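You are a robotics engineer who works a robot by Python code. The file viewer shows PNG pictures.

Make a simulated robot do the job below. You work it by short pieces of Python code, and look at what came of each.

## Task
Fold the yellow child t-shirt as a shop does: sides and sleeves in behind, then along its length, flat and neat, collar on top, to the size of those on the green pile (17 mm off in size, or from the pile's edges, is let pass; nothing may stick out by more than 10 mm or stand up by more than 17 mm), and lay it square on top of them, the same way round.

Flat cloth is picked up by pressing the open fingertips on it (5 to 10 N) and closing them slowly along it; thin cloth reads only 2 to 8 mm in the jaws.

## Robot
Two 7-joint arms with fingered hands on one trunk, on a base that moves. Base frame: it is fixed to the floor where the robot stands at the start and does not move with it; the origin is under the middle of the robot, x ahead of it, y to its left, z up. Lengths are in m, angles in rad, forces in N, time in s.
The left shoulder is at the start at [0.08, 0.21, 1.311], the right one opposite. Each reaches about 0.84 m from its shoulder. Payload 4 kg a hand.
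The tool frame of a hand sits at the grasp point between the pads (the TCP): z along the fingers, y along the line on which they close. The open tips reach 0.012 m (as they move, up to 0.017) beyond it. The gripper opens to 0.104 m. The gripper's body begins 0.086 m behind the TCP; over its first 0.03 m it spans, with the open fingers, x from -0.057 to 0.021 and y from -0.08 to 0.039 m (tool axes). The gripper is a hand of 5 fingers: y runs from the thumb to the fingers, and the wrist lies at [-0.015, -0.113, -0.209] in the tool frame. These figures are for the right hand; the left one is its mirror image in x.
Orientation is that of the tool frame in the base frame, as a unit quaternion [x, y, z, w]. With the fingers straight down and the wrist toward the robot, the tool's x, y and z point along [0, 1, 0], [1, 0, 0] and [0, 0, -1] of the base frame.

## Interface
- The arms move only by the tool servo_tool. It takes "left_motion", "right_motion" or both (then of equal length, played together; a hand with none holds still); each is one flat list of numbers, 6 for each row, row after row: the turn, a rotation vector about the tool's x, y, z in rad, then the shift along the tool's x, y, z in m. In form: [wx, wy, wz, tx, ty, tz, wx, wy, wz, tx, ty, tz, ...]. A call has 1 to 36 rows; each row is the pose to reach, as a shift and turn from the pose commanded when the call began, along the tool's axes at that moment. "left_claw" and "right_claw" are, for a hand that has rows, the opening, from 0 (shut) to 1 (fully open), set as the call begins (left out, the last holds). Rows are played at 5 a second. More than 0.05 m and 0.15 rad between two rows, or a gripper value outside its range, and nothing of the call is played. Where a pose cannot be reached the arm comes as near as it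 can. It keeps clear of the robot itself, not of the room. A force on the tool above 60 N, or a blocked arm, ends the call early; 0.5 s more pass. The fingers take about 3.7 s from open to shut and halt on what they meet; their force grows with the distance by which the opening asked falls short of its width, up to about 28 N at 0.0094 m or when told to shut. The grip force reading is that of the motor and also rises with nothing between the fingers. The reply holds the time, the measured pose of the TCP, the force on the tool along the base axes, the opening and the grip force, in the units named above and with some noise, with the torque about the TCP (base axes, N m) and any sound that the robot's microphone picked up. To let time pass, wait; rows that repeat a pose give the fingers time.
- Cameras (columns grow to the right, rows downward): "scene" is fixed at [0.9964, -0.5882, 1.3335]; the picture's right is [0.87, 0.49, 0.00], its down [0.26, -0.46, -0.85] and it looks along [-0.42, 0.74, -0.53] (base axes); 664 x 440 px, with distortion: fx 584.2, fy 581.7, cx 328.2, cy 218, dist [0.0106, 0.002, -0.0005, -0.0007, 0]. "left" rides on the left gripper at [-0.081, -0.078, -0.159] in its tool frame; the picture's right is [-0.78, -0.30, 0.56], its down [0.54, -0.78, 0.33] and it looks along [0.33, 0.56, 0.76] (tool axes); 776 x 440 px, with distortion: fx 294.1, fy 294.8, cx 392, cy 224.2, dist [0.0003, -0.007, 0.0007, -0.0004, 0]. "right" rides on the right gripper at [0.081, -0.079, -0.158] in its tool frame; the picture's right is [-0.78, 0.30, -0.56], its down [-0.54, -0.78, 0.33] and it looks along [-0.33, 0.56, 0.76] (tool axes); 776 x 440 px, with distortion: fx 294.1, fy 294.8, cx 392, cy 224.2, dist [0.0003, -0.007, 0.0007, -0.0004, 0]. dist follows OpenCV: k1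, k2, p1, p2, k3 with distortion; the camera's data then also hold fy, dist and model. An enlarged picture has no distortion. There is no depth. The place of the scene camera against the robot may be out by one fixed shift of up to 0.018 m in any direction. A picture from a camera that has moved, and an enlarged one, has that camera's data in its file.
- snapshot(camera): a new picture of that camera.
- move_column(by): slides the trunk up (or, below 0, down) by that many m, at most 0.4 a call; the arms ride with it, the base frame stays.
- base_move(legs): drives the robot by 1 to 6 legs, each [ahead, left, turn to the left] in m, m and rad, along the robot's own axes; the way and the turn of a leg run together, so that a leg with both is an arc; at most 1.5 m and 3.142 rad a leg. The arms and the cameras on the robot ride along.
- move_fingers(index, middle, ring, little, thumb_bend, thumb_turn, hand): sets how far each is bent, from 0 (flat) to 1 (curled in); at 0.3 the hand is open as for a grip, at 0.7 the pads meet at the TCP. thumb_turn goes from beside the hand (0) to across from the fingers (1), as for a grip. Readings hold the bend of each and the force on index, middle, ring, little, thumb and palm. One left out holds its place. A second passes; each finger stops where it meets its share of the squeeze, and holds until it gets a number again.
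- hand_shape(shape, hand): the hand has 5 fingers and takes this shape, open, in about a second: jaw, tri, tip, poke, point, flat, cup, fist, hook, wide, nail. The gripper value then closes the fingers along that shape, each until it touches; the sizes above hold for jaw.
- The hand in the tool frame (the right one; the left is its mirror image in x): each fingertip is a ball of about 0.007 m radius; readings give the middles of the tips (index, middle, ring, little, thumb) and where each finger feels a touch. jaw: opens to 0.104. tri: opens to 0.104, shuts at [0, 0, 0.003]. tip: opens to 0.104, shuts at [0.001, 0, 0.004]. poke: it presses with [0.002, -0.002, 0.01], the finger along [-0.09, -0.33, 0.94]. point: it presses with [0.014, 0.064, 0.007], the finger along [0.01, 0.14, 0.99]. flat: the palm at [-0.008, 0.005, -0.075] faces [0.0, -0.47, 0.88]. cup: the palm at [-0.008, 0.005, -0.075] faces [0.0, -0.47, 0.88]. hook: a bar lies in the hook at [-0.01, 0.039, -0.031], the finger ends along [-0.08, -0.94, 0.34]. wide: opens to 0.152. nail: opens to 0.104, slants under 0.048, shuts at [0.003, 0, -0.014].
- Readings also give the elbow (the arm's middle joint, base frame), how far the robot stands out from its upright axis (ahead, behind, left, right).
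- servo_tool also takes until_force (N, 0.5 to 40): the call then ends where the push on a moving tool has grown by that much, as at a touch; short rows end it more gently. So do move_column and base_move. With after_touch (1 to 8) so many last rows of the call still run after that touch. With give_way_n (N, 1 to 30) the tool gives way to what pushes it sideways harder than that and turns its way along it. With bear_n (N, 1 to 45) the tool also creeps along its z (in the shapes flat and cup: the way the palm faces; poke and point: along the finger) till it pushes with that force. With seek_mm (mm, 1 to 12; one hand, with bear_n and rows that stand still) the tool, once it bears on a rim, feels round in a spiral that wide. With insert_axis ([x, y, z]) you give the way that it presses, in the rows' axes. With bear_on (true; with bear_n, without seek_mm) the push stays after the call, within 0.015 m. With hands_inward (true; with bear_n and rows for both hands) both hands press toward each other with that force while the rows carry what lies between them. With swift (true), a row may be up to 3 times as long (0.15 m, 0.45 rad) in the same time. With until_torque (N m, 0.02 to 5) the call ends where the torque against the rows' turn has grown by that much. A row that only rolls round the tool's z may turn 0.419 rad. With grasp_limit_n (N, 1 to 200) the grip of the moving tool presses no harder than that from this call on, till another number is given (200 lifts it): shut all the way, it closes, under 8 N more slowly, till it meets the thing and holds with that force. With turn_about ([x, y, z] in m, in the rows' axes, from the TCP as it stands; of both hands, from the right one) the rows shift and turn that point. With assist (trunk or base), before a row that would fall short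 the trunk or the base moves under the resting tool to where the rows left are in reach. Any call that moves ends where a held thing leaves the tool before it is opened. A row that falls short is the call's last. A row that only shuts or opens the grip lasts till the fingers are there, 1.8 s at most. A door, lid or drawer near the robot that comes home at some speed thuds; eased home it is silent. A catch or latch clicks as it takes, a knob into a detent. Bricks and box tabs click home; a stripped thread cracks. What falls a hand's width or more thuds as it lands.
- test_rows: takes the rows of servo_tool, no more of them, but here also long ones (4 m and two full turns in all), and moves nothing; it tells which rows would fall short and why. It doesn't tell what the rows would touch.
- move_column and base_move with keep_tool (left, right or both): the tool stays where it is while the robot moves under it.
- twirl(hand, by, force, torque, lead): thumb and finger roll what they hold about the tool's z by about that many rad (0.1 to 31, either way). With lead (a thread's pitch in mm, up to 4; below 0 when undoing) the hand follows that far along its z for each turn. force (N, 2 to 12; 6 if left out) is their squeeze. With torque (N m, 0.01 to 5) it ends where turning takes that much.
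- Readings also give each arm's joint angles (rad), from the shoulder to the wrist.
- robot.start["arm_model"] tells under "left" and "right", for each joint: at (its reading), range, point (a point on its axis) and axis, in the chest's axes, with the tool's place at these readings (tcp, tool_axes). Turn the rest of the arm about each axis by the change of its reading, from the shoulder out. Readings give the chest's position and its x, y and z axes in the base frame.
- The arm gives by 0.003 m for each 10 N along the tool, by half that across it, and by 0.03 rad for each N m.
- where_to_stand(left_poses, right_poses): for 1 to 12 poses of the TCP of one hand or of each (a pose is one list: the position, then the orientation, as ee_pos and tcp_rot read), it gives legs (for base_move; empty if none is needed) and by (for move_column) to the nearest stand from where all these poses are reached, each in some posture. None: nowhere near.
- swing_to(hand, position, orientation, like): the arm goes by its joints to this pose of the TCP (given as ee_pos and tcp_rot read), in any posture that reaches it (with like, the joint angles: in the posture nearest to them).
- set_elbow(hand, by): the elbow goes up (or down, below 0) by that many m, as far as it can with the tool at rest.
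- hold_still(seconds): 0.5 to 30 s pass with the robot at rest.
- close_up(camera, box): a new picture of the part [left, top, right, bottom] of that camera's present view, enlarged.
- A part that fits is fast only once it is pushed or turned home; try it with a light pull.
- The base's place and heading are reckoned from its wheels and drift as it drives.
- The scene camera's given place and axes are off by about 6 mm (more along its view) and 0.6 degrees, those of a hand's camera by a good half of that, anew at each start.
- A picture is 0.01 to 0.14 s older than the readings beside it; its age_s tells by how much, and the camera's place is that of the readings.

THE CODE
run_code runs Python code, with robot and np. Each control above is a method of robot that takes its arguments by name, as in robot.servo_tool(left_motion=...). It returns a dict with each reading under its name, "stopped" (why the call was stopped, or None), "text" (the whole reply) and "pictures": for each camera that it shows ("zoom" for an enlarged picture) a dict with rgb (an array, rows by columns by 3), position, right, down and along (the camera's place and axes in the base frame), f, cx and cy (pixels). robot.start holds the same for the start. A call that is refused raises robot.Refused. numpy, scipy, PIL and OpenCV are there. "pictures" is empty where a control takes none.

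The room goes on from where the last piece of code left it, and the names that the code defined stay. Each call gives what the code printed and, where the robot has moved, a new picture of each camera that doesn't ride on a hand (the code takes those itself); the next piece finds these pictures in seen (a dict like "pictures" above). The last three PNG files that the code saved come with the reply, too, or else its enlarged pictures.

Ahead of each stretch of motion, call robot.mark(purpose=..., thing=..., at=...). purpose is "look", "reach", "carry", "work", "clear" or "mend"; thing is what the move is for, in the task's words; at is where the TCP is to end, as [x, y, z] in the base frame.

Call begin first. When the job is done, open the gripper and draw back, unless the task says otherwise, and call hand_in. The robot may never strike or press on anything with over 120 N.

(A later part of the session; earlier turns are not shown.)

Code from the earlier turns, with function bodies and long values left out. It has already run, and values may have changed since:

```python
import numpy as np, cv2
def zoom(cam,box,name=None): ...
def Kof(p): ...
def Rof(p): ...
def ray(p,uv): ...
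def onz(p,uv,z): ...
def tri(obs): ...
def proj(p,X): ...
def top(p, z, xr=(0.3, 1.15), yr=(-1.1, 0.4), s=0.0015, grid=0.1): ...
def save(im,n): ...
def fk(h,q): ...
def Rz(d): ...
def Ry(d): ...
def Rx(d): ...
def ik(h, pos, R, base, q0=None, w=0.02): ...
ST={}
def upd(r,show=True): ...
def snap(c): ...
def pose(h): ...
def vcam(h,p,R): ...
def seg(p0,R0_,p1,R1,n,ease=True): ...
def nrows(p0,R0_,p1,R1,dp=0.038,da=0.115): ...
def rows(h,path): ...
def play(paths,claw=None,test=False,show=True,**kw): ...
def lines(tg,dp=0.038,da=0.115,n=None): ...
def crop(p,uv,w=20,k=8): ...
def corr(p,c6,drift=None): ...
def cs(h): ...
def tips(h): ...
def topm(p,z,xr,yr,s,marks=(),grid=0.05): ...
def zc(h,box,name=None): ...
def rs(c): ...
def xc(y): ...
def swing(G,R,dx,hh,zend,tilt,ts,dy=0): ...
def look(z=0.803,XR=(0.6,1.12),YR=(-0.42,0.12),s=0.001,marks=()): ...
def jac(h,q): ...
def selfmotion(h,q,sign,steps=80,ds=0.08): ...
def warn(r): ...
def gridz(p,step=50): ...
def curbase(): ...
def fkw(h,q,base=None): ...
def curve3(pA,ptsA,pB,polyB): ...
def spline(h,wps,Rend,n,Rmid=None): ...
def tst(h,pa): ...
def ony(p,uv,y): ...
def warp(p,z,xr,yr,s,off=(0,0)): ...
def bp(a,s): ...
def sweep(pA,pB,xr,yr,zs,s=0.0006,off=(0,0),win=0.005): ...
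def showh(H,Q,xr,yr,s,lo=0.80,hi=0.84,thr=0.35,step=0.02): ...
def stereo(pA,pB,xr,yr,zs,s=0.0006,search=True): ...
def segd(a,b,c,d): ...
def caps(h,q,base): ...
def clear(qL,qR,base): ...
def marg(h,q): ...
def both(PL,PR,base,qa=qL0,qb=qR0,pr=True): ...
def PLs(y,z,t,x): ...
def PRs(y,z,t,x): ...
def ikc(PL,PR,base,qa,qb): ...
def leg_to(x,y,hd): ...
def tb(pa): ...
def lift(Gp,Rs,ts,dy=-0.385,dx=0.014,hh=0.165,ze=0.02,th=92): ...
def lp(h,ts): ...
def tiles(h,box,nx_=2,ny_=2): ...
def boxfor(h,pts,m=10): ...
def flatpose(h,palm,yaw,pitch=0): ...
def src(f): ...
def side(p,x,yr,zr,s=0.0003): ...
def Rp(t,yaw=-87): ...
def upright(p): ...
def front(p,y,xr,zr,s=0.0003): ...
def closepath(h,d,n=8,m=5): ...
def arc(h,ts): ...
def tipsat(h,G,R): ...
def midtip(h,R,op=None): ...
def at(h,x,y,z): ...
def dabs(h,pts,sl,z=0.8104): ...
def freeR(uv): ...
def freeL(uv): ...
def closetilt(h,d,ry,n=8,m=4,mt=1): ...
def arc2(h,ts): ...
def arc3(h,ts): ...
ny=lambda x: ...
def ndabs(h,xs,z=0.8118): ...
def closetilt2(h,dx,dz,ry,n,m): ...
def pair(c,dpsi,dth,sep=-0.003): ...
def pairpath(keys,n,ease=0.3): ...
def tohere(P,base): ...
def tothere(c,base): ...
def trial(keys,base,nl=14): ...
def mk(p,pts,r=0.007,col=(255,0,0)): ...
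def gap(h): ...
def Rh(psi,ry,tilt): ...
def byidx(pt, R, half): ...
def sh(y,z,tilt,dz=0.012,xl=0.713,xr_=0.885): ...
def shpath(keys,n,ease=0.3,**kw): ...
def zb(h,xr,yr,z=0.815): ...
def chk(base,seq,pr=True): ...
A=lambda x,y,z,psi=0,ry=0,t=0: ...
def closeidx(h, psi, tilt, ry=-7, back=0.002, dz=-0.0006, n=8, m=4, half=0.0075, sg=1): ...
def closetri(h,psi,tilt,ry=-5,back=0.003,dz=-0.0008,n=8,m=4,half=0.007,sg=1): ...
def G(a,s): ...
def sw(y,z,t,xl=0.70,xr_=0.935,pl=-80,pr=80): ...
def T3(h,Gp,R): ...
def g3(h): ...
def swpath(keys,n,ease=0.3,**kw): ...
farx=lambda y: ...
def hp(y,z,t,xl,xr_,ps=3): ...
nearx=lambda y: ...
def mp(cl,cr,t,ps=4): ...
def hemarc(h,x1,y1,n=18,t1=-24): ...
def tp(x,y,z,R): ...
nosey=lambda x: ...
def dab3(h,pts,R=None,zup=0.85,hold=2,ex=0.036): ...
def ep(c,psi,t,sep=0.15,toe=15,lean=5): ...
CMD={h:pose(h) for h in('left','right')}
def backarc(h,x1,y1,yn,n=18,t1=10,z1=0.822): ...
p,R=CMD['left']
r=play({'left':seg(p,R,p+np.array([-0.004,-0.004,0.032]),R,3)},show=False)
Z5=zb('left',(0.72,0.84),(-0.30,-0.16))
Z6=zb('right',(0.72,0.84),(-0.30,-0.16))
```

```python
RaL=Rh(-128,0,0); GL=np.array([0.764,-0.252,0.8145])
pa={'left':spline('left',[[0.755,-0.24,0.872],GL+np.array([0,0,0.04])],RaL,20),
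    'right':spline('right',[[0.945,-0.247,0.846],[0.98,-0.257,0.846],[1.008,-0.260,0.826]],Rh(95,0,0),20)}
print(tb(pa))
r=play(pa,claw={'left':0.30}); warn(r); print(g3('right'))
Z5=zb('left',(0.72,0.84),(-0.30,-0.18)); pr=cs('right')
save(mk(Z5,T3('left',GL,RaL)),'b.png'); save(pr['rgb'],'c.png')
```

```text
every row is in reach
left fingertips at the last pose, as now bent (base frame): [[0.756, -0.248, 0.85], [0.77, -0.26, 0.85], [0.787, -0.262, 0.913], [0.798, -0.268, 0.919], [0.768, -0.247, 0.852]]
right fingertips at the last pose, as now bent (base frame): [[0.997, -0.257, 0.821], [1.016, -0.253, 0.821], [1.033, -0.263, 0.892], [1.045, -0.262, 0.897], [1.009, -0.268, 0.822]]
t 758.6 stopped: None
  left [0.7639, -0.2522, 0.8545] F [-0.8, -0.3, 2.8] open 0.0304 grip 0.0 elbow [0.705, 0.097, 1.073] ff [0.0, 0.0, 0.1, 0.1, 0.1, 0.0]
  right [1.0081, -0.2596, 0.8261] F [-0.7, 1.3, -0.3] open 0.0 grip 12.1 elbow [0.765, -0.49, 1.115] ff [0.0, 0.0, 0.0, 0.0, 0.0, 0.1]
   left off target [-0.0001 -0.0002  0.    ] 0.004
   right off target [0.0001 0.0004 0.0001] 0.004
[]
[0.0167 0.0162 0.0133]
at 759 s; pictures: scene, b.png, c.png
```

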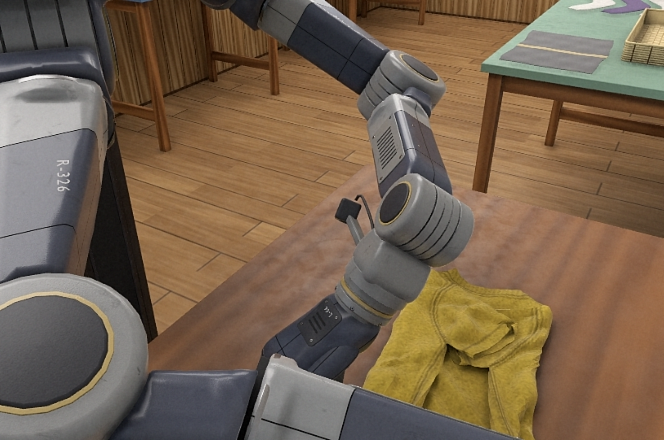

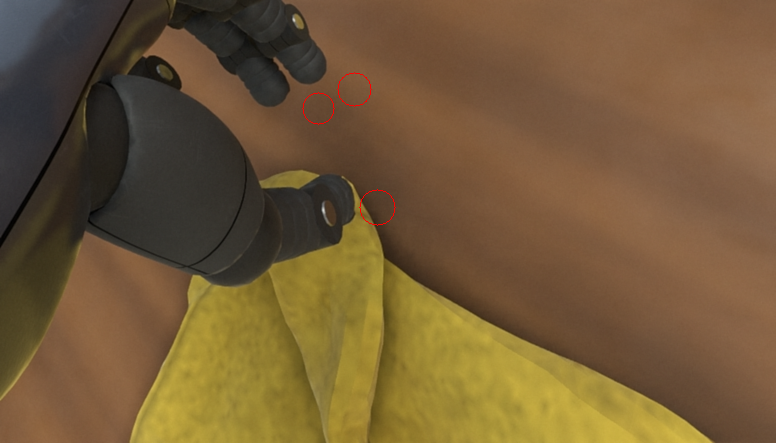

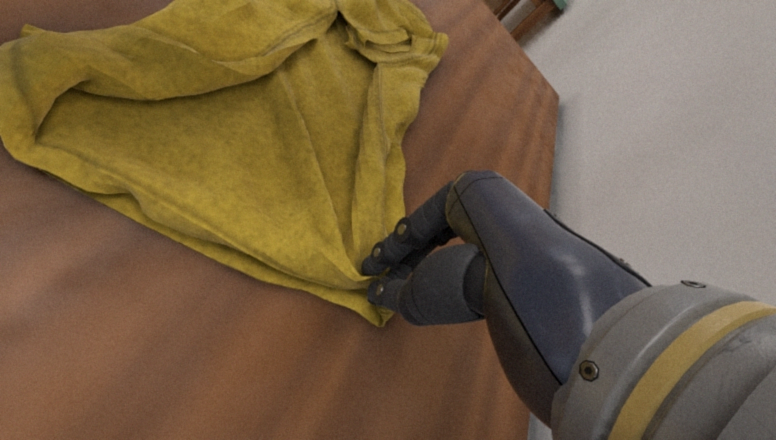

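```python
Z7=zc('right',[0,0,520,340]); save(top(Z7,0.812,(0.72,1.05),(-0.32,0.16),0.0005,0.05),'a.png')
save(zc('right',[280,130,480,340])['rgb'],'b.png')
Z8=zc('scene',[350,255,590,439]); save(Z8['rgb'],'c.png')
```

```text
at 759 s; pictures: a.png, b.png, c.png
```

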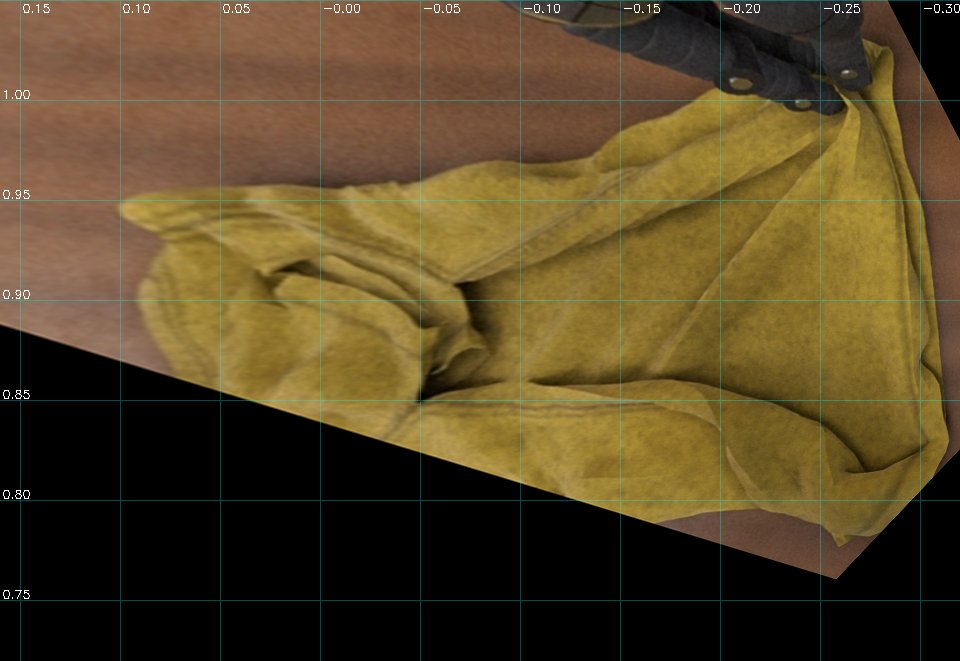

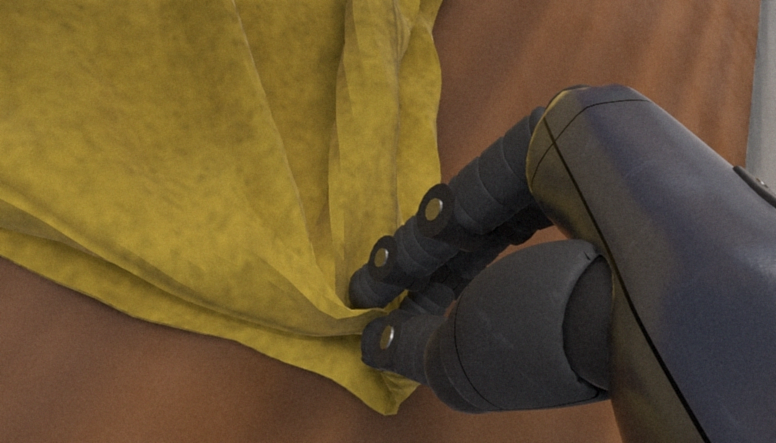

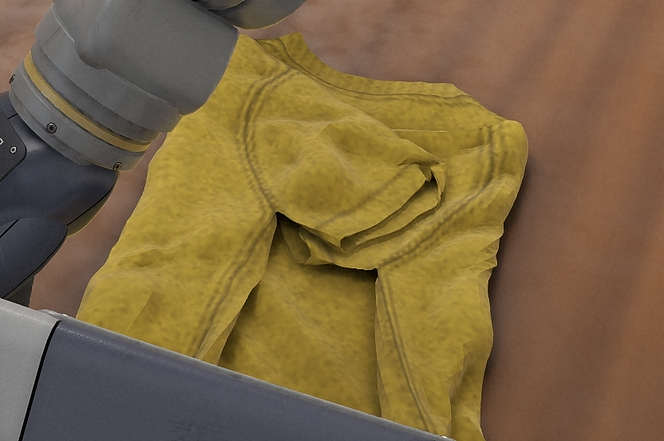

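```python
Z5=zb('left',(0.74,0.86),(-0.32,-0.20)); Z6=zc('right',[0,0,200,200])
xr,yr=(0.74,0.88),(-0.33,-0.18)
save(np.hstack([top(Z5,0.815,xr,yr,0.0003,0.02),top(Z6,0.815,xr,yr,0.0003,0.02)]),'a.png'); save(Z5['rgb'],'b.png'); save(Z6['rgb'],'c.png')
print(Z5['position'],Z6['position'])
```

```text
[ 0.7452 -0.1357  1.0105] [ 0.9361 -0.3484  0.9882]
at 759 s; pictures: a.png, b.png, c.png
```

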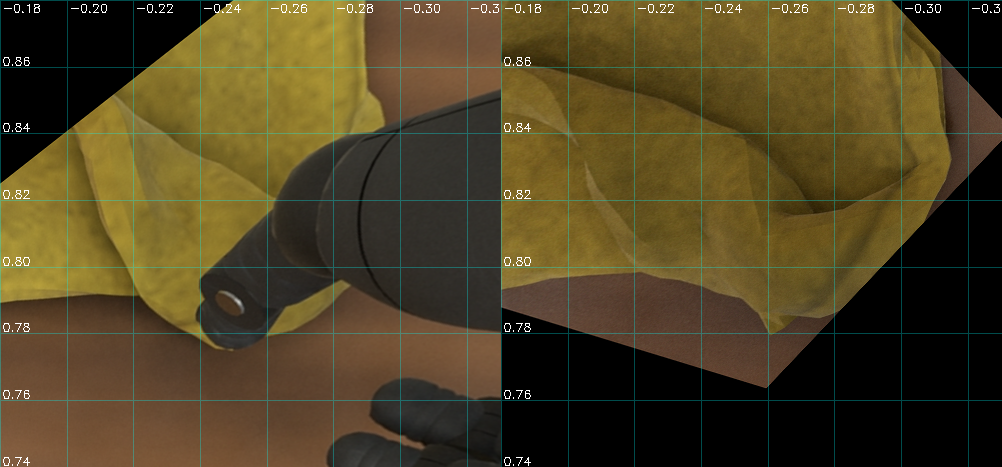

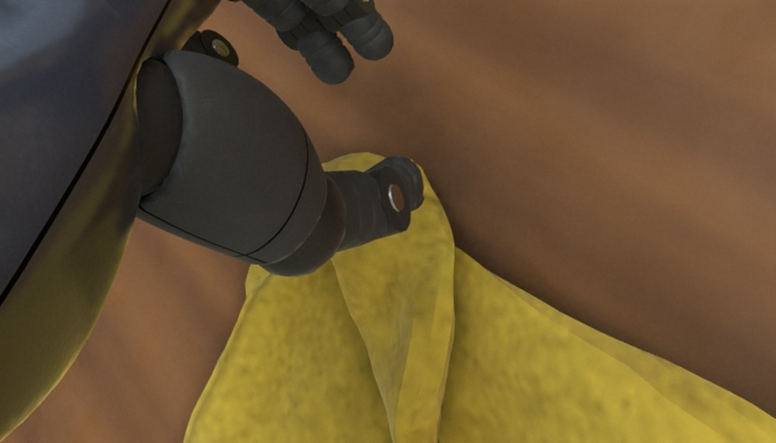

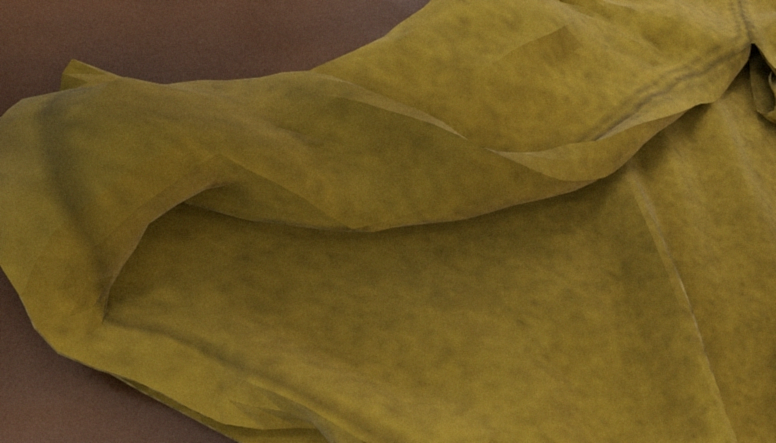

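```python
RaL=Rh(-135,4,0); GL=np.array([0.7765,-0.2625,0.8165])
print(T3('left',GL,RaL))
r=play({'left':spline('left',[GL+np.array([0,0,0.02]),GL],RaL,5)}); warn(r)
print(tips('left')[[0,1,4]])
Z5=zb('left',(0.74,0.85),(-0.31,-0.21)); Z6=zc('right',[0,0,200,200])
save(Z5['rgb'],'b.png'); save(Z6['rgb'],'c.png')
```

```text
[[ 0.755  -0.2719  0.8111]
 [ 0.7668 -0.2852  0.8108]
 [ 0.7931 -0.2453  0.8156]]
t 760.1 stopped: None
  left [0.7769, -0.2617, 0.8163] F [-0.8, -0.7, 2.4] open 0.0304 grip 0.0 elbow [0.704, 0.056, 1.08] ff [0.1, 0.0, 0.1, 0.0, 0.0, 0.0]
  right [1.0079, -0.2603, 0.8262] F [-0.4, 1.7, -0.1] open 0.0 grip 11.8 elbow [0.765, -0.49, 1.114] ff [0.0, 0.0, 0.0, 0.0, 0.0, 0.0]
   left off target [ 0.0004  0.0008 -0.0002] 0.005
[]
[[ 0.7554 -0.2712  0.8108]
 [ 0.7673 -0.2845  0.8105]
 [ 0.7935 -0.2444  0.8154]]
at 760 s; pictures: scene, b.png, c.png
```

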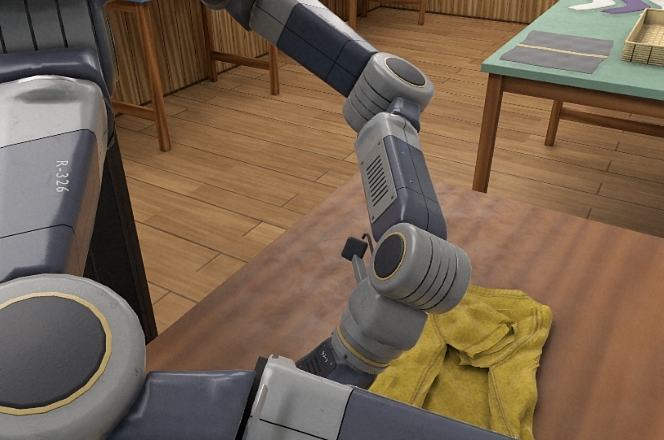

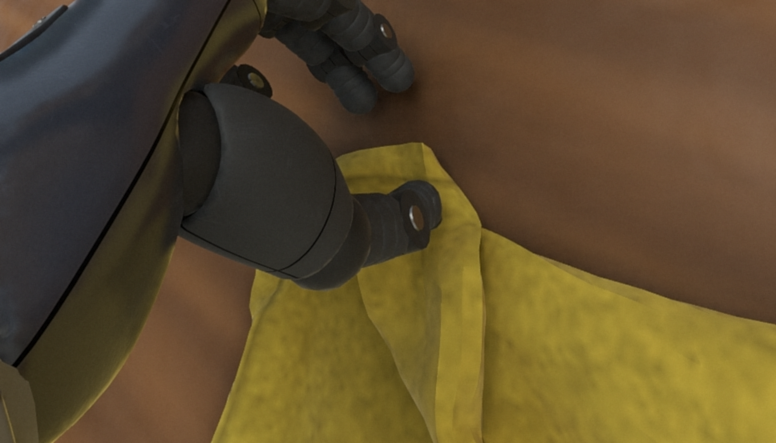

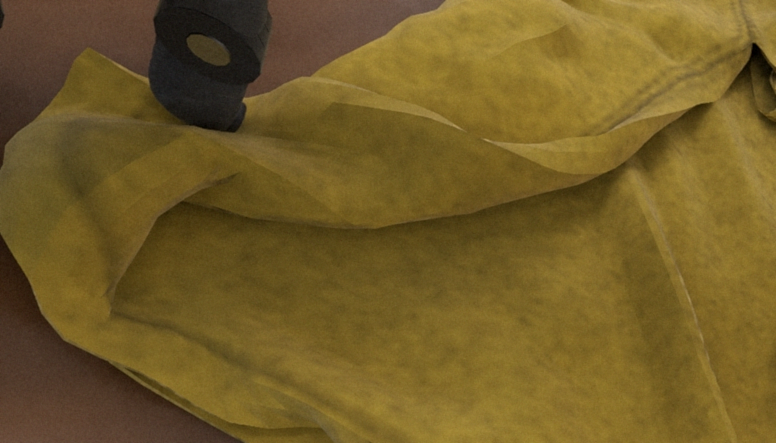

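```python
s=closetri('left',-135,0,ry=0,back=0.0,dz=-0.002,n=8,m=5,sg=-1)
s=[(q+np.array([0.001,-0.003,0]),Q) for q,Q in s]
r=play({'left':s},claw={'left':0},grasp_limit_n=12); warn(r)
print(g3('left'),g3('right'),tips('left')[[0,1,4]])
Z5=zb('left',(0.74,0.85),(-0.31,-0.21)); Z6=zc('right',[0,0,200,200])
save(Z5['rgb'],'b.png'); save(Z6['rgb'],'c.png')
```

```text
t 762.2 stopped: None
  left [0.7894, -0.2531, 0.8158] F [-2.6, -1.1, 5.3] open 0.0 grip 11.8 elbow [0.703, 0.056, 1.077] ff [0.0, 0.0, 0.0, 0.1, 0.1, 0.1]
  right [1.0078, -0.2602, 0.8261] F [-0.4, 1.6, 0.0] open 0.0 grip 11.6 elbow [0.765, -0.49, 1.114] ff [0.0, 0.0, 0.0, 0.0, 0.1, 0.1]
   left off target [-0.0001 -0.0007  0.0015] 0.003
[]
[0.0106 0.0134 0.0079] [0.0167 0.0162 0.0133] [[ 0.7829 -0.2467  0.8129]
 [ 0.7908 -0.2626  0.8094]
 [ 0.793  -0.2496  0.812 ]]
at 762 s; pictures: scene, b.png, c.png
```

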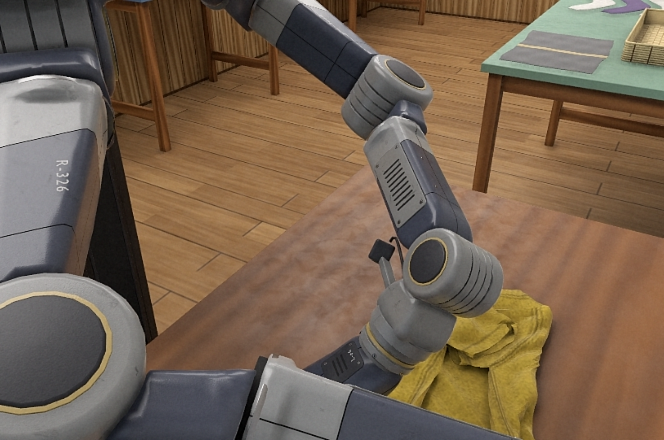

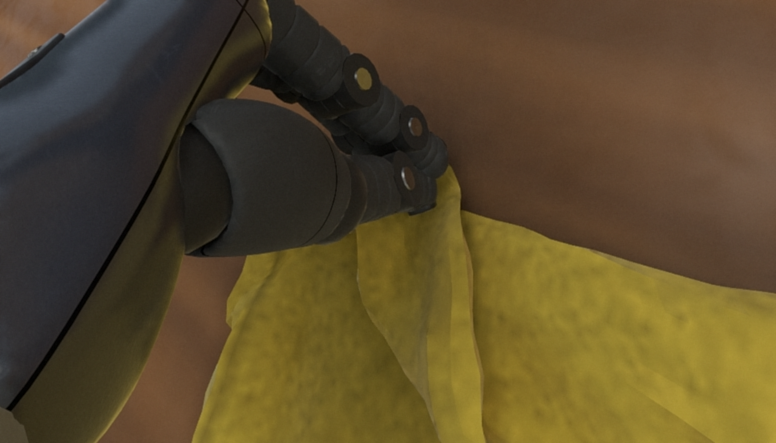

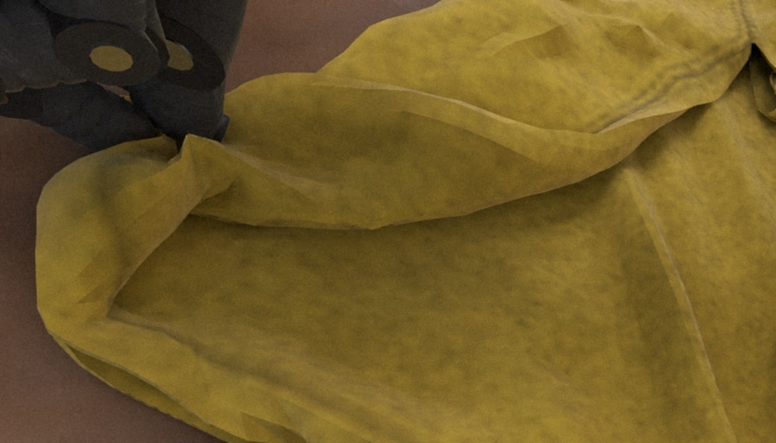

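```python
robot.mark(purpose='work',thing='near side of the yellow t-shirt',at=[0.862,-0.288,0.822])
pa={'left':spline('left',[[0.787,-0.262,0.835],[0.792,-0.280,0.853]],Rh(-108,0,0),7),'right':seg(*CMD['right'],CMD['right'][0]+np.array([-0.003,0,0]),Rh(104,0,0),7)}
r=play(pa); warn(r); print(g3('left'),g3('right'))
pl=cs('left'); pr=cs('right'); save(zb('left',(0.75,0.9),(-0.32,-0.16))['rgb'],'a.png'); save(pr['rgb'],'b.png')
```

```text
t 764.2 stopped: None
  left [0.7916, -0.2799, 0.8513] F [-1.0, 0.7, 1.3] open 0.0 grip 11.7 elbow [0.706, 0.095, 1.076] ff [0.0, 0.0, 0.1, 0.1, 0.1, 0.0]
  right [1.0051, -0.2595, 0.826] F [0.7, 1.4, 0.2] open 0.0 grip 11.9 elbow [0.776, -0.479, 1.118] ff [0.1, 0.0, 0.0, 0.1, 0.0, 0.1]
   left off target [-0.0004  0.0001 -0.0017] 0.002
   right off target [ 0.      0.0001 -0.0001] 0.007
[]
[0.0106 0.0134 0.0079] [0.0167 0.0162 0.0133]
at 764 s; pictures: scene, a.png, b.png
```

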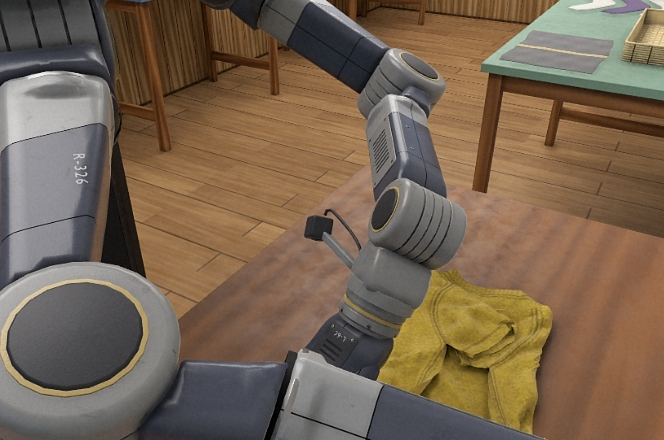

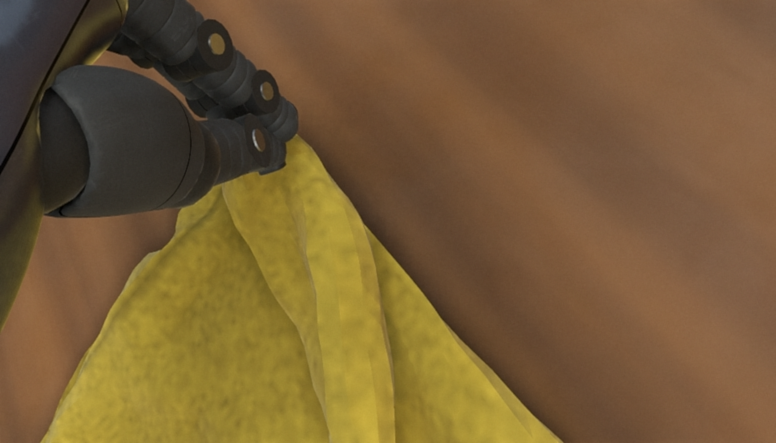

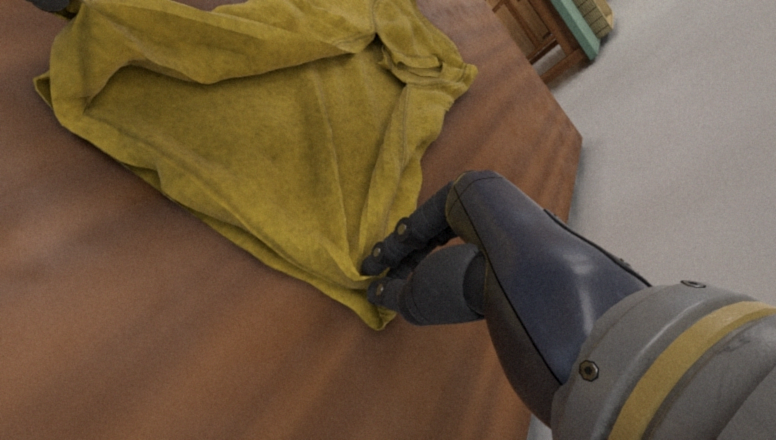

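```python
pa={'left':spline('left',[[0.772,-0.290,0.843],[0.760,-0.295,0.838]],Rh(-100,0,0),4)}
r=play(pa,show=False); pr=cs('right'); save(pr['rgb'],'a.png')
pa={'left':spline('left',[[0.785,-0.296,0.856],[0.82,-0.294,0.860],[0.850,-0.292,0.843],[0.864,-0.290,0.823]],Rh(-88,0,0),9)}
print(tb(pa))
r=play(pa); warn(r); print(g3('left'),g3('right'))
pr=cs('right'); save(pr['rgb'],'b.png'); save(cs('left')['rgb'],'c.png')
```

```text
every row is in reach
left fingertips at the last pose, as now bent (base frame): [[0.856, -0.293, 0.819], [0.873, -0.293, 0.819], [0.889, -0.283, 0.883], [0.9, -0.282, 0.89], [0.865, -0.285, 0.82]]
t 769.3 stopped: None
  left [0.8646, -0.2901, 0.8224] F [-1.9, -1.1, 2.9] open 0.0 grip 12.0 elbow [0.705, 0.069, 1.077] ff [0.1, 0.0, 0.1, 0.0, 0.0, 0.0]
  right [1.0052, -0.26, 0.8261] F [0.9, 1.5, 0.3] open 0.0 grip 11.9 elbow [0.776, -0.479, 1.118] ff [0.0, 0.1, 0.0, 0.1, 0.0, 0.0]
   left off target [ 0.0006 -0.0001 -0.0006] 0.007
[]
[0.0107 0.0115 0.0058] [0.0167 0.0162 0.0133]
at 771 s; pictures: scene, a.png, b.png, c.png
```

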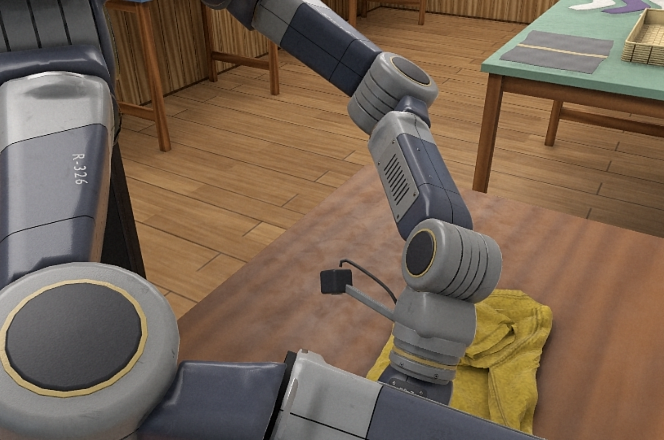

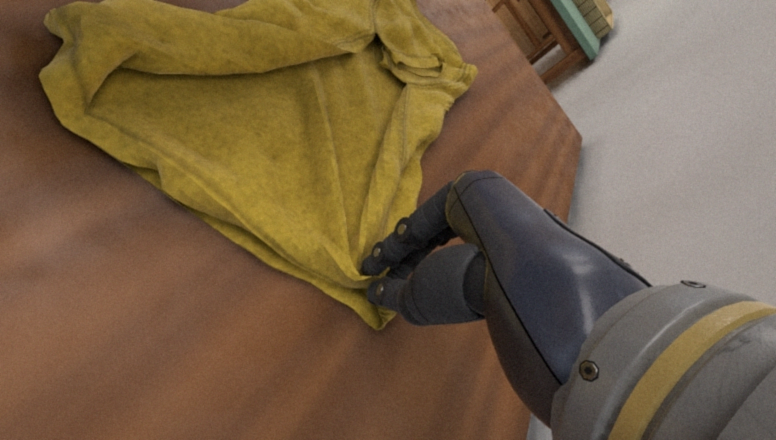

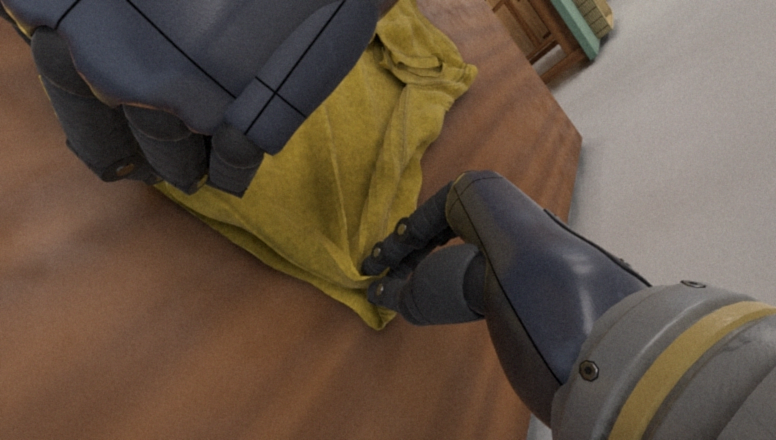

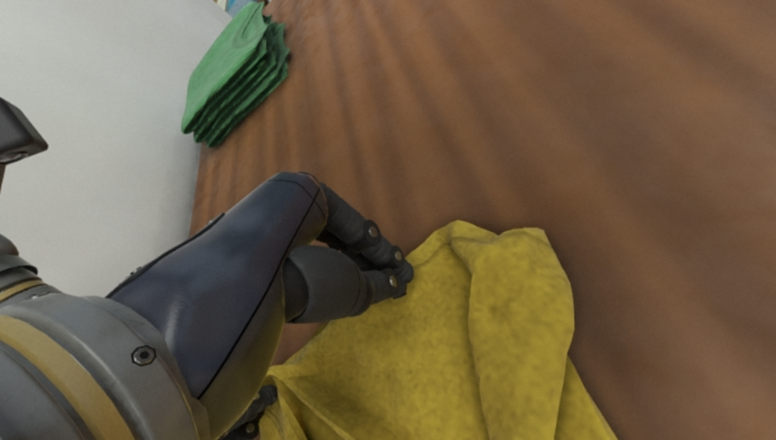

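```python
robot.mark(purpose='work',thing='far side of the yellow t-shirt',at=[0.9,-0.274,0.824])
sl_=spline('left',[[0.845,-0.282,0.862],[0.78,-0.245,0.89],[0.745,-0.215,0.89]],Rh(-100,0,0),7); sl_+= [sl_[-1]]*6
sr_=spline('right',[[0.998,-0.258,0.848],[0.965,-0.262,0.870],[0.925,-0.270,0.857],[0.900,-0.274,0.824]],Rh(97,0,0),11); sr_=[CMD['right']]*2+sr_
pa={'left':sl_,'right':sr_}
print(tb(pa))
r=play(pa,claw={'left':0.32}); warn(r); print(g3('right'))
pr=cs('right'); save(pr['rgb'],'b.png'); save(cs('left')['rgb'],'c.png')
```

```text
every row is in reach
left fingertips at the last pose, as now bent (base frame): [[0.736, -0.215, 0.886], [0.753, -0.219, 0.885], [0.77, -0.215, 0.955], [0.782, -0.216, 0.96], [0.746, -0.213, 0.886]]
right fingertips at the last pose, as now bent (base frame): [[0.889, -0.272, 0.819], [0.908, -0.267, 0.819], [0.925, -0.276, 0.89], [0.937, -0.274, 0.895], [0.901, -0.282, 0.82]]
t 775.1 stopped: None
  left [0.7446, -0.215, 0.8902] F [-1.0, -0.9, 1.5] open 0.0339 grip 0.0 elbow [0.694, 0.184, 1.074] ff [0.0, 0.1, 0.0, 0.0, 0.0, 0.0]
  right [0.8996, -0.2741, 0.8239] F [0.7, -0.7, 1.8] open 0.0 grip 12.0 elbow [0.69, -0.551, 1.119] ff [0.0, 0.0, 0.1, 0.0, 0.0, 0.0]
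   left off target [-0.0004  0.      0.0002] 0.007
   right off target [-0.0004 -0.0001 -0.0001] 0.003
[]
[0.0167 0.0162 0.0133]
at 775 s; pictures: scene, b.png, c.png
```

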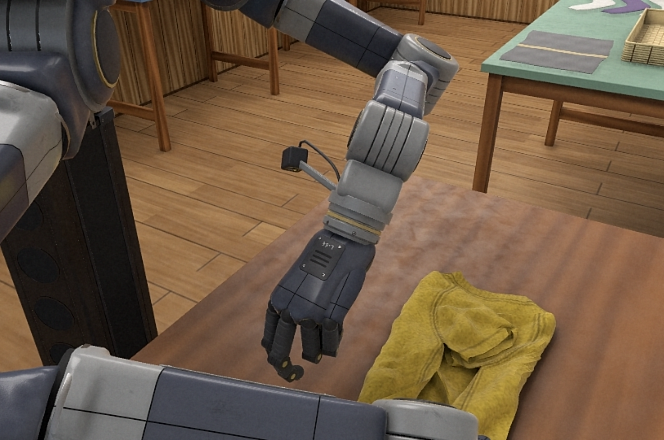

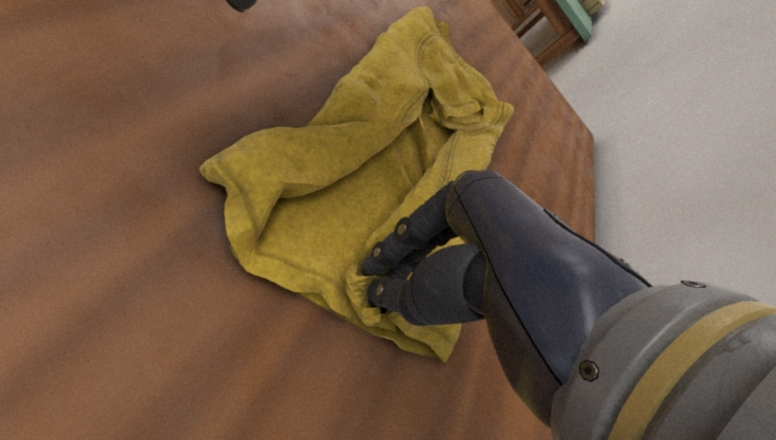

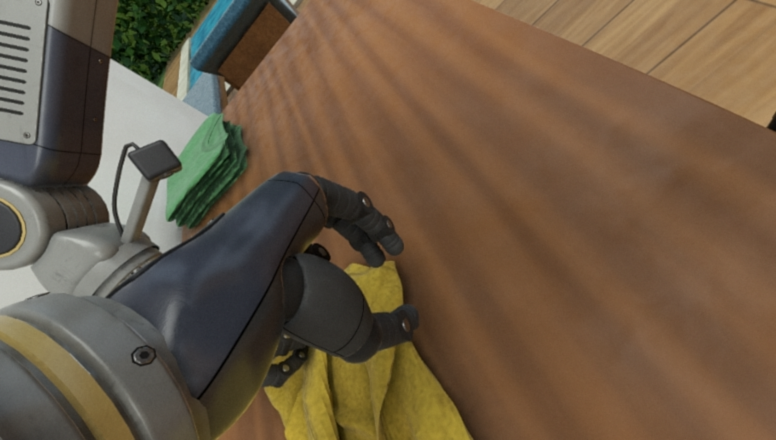

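```python
Z6=zc('right',[185,100,385,310]); Z5=zc('left',[325,235,465,375]); Z7=zc('right',[185,0,530,370])
save(Z6['rgb'],'a.png'); save(Z5['rgb'],'b.png'); save(top(Z7,0.812,(0.72,1.02),(-0.34,0.12),0.0005,0.05),'c.png')
```

```text
at 775 s; pictures: a.png, b.png, c.png
```

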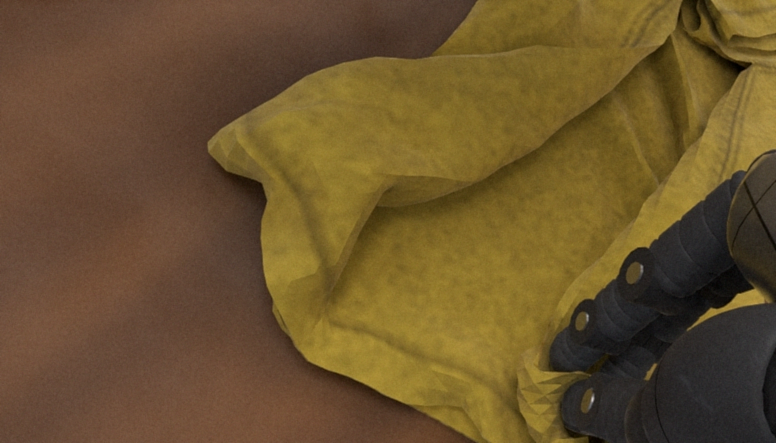

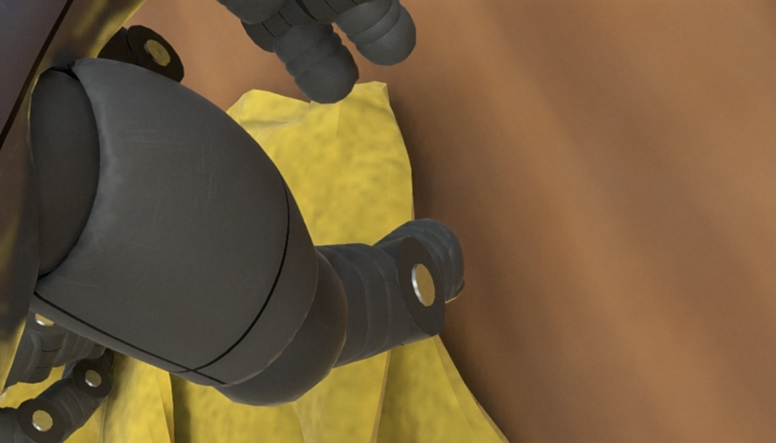

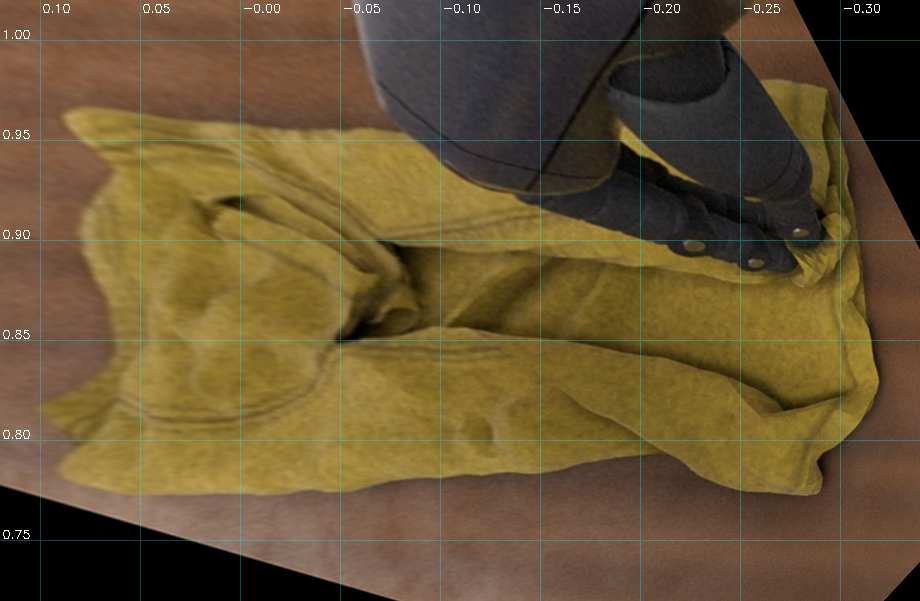

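```python
c,e=tri([(Z6,(208,148)),(Z5,(386,83))]); print(c,e, tri([(Z6,(308,362)),(Z5,(250,90))]))
RaL=Rh(-122,4,0); GL=np.array([0.776,-0.283,0.8165])
robot.mark(purpose='mend',thing='near hem corner of the yellow t-shirt',at=[0.776,-0.283,0.8165])
pa={'left':spline('left',[[0.765,-0.262,0.872],GL+np.array([0,0,0.03])],RaL,6)}
print(tb(pa))
r=play(pa); warn(r)
Z5=zb('left',(0.74,0.85),(-0.33,-0.23)); Z6=zc('right',[150,100,350,310])
save(mk(Z5,T3('left',GL,RaL)),'b.png'); save(mk(Z6,T3('left',GL,RaL)),'c.png'); print(T3('left',GL,RaL))
```

```text
[ 0.7698 -0.2817  0.7956] [0.0007, 0.0007] (array([ 0.8247, -0.3175,  0.7938]), [0.0055, 0.0055])
every row is in reach
left fingertips at the last pose, as now bent (base frame): [[0.756, -0.298, 0.841], [0.771, -0.307, 0.841], [0.799, -0.293, 0.903], [0.808, -0.299, 0.909], [0.789, -0.261, 0.845]]
t 777.0 stopped: None
  left [0.7761, -0.2824, 0.8462] F [-1.0, 0.7, 1.4] open 0.0339 grip 0.1 elbow [0.71, 0.065, 1.089] ff [0.0, 0.1, 0.0, 0.1, 0.1, 0.0]
  right [0.8996, -0.2743, 0.8246] F [0.4, -0.9, 1.1] open 0.0 grip 11.8 elbow [0.69, -0.551, 1.119] ff [0.0, 0.1, 0.0, 0.1, 0.1, 0.1]
   left off target [ 0.0001  0.0006 -0.0003] 0.006
[]
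[[ 0.7557 -0.2979  0.8105]
 [ 0.7708 -0.3074  0.8107]
 [ 0.7896 -0.2613  0.8156]]
at 779 s; pictures: scene, b.png, c.png
```

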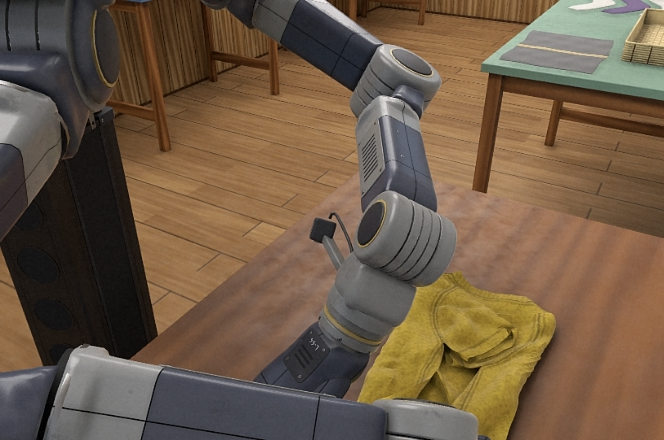

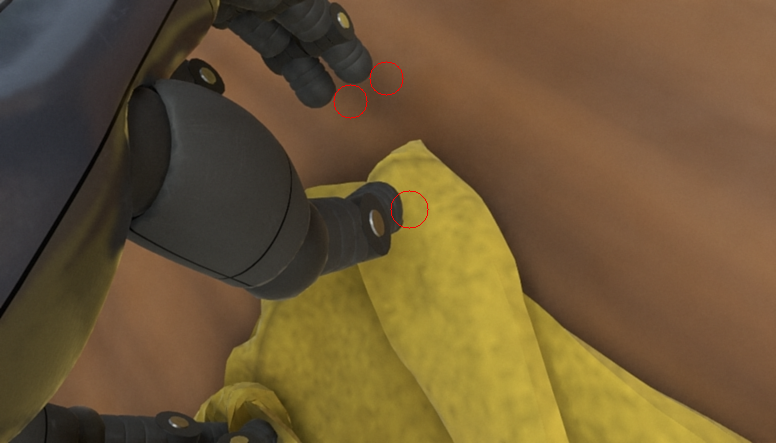

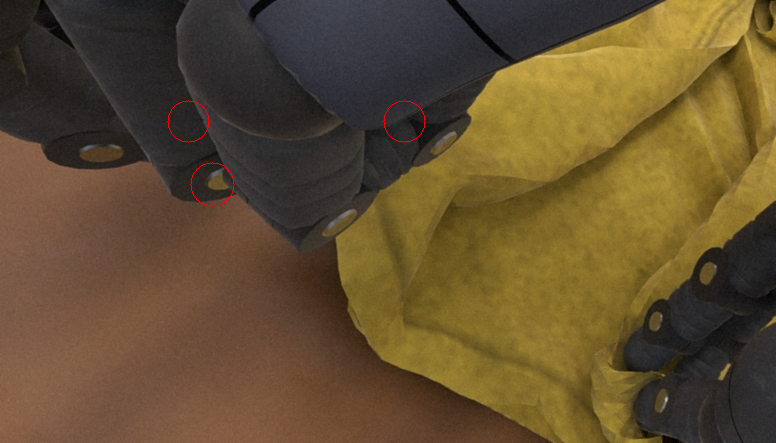

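```python
RaL=Rh(-120,5,0); GL=np.array([0.7795,-0.2755,0.8158])
r=play({'left':spline('left',[GL+np.array([-0.001,-0.002,0.014]),GL],RaL,3)},show=False)
print(tips('left')[[0,1,4]],ST['left_force'])
Z5=zb('left',(0.74,0.85),(-0.32,-0.22)); save(Z5['rgb'],'a.png')
s=closetri('left',-120,0,ry=3,back=0.004,dz=-0.0012,n=9,m=5,sg=-1)
r=play({'left':s},claw={'left':0},grasp_limit_n=14); warn(r)
print(g3('left'),g3('right'),tips('left')[[0,1,4]])
Z5=zb('left',(0.74,0.85),(-0.32,-0.22)); Z6=zc('right',[150,100,350,310])
save(Z5['rgb'],'b.png'); save(Z6['rgb'],'c.png')
```

```text
[[ 0.7597 -0.292   0.8098]
 [ 0.7751 -0.3009  0.8101]
 [ 0.7922 -0.2542  0.816 ]] [-1.5, -0.1, 2.6]
t 783.3 stopped: None
  left [0.7864, -0.2636, 0.8153] F [-0.3, -0.7, 3.6] open 0.0 grip 14.6 elbow [0.702, 0.08, 1.07] ff [0.0, 0.0, 0.0, 0.1, 0.0, 0.0]
  right [0.8996, -0.2746, 0.8245] F [0.4, -0.9, 1.2] open 0.0 grip 12.5 elbow [0.69, -0.551, 1.119] ff [0.0, 0.0, 0.0, 0.1, 0.0, 0.1]
   left off target [-0.0002  0.0003  0.0001] 0.003
[]
[0.0095 0.0147 0.0081] [0.0167 0.0162 0.0133] [[ 0.7818 -0.256   0.8135]
 [ 0.791  -0.2716  0.8101]
 [ 0.7909 -0.257   0.8112]]
at 784 s; pictures: scene, a.png, b.png, c.png
```

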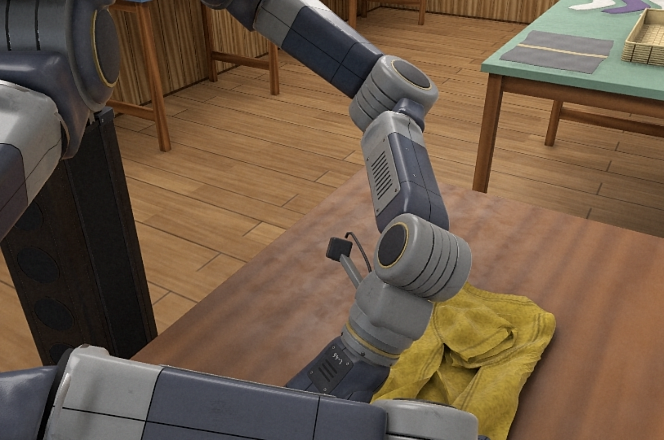

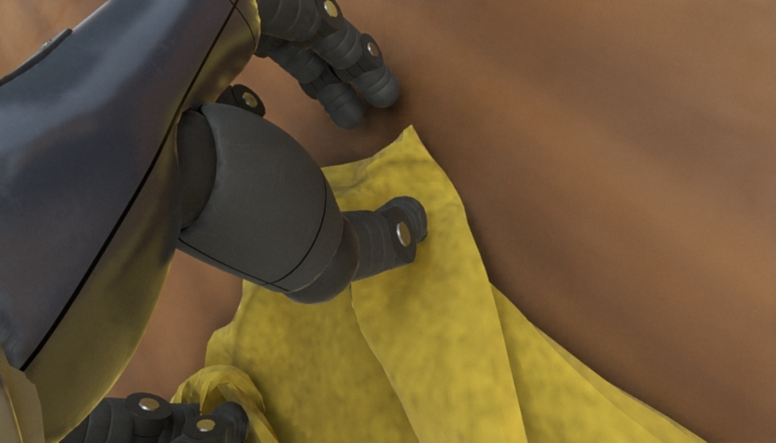

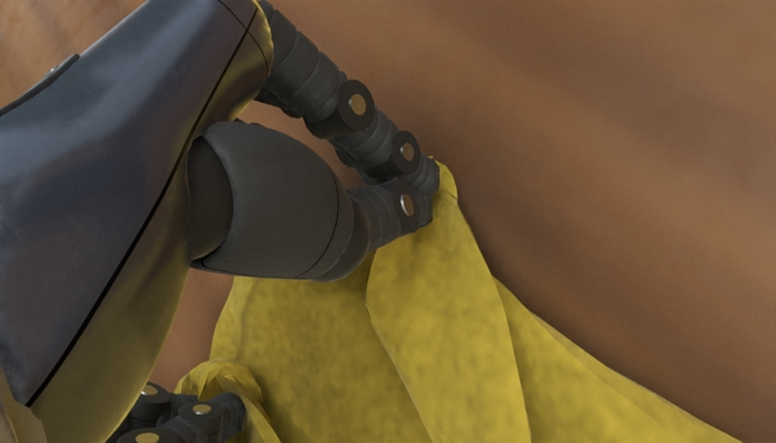

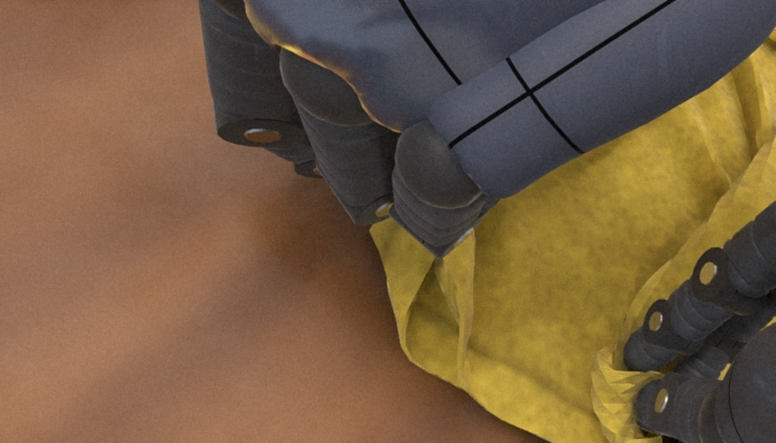

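```python
robot.mark(purpose='work',thing='near side of the yellow t-shirt',at=[0.858,-0.28,0.823])
p,R=CMD['right']
sr_=[(p+np.array([0,-0.004,-0.003]),R),(p+np.array([0,-0.009,-0.004]),R),(p+np.array([0,-0.011,-0.002]),R),(p+np.array([0.002,-0.013,0.018]),R),(p+np.array([0.01,-0.014,0.05]),R)]
sr_+=seg(*sr_[-1],np.array([1.0,-0.27,0.94]),Rh(97,0,0),6)
sl_=[CMD['left']]*4+spline('left',[[0.791,-0.270,0.838],[0.812,-0.278,0.856]],Rh(-104,0,0),7)
pa={'left':sl_,'right':sr_}
print(tb(pa))
r=play(pa,claw={'right':0.2},show=False); print(g3('left'))
save(cs('right')['rgb'],'a.png')
pa={'left':spline('left',[[0.838,-0.281,0.850],[0.858,-0.281,0.823]],Rh(-92,0,0),6)}
r=play(pa); warn(r); print(g3('left'))
save(cs('right')['rgb'],'b.png'); save(cs('left')['rgb'],'c.png')
```

```text
every row is in reach
left fingertips at the last pose, as now bent (base frame): [[0.804, -0.273, 0.854], [0.817, -0.283, 0.85], [0.838, -0.277, 0.919], [0.849, -0.28, 0.924], [0.813, -0.27, 0.852]]
right fingertips at the last pose, as now bent (base frame): [[0.99, -0.267, 0.935], [1.008, -0.263, 0.935], [1.025, -0.272, 1.006], [1.037, -0.27, 1.011], [1.002, -0.278, 0.936]]
[0.0091 0.0143 0.0088]
t 788.6 stopped: None
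  left [0.8579, -0.2813, 0.8231] F [-1.9, 0.2, 3.4] open 0.0 grip 13.9 elbow [0.704, 0.079, 1.074] ff [0.0, 0.0, 0.0, 0.0, 0.0, 0.0]
  right [0.9998, -0.2704, 0.9402] F [0.7, 0.4, 0.5] open 0.0207 grip 0.0 elbow [0.758, -0.516, 1.1761] ff [0.1, 0.0, 0.1, 0.0, 0.0, 0.0]
   left off target [-0.0001 -0.0003  0.0001] 0.01
[]
[0.0091 0.0143 0.0088]
at 789 s; pictures: scene, a.png, b.png, c.png
```

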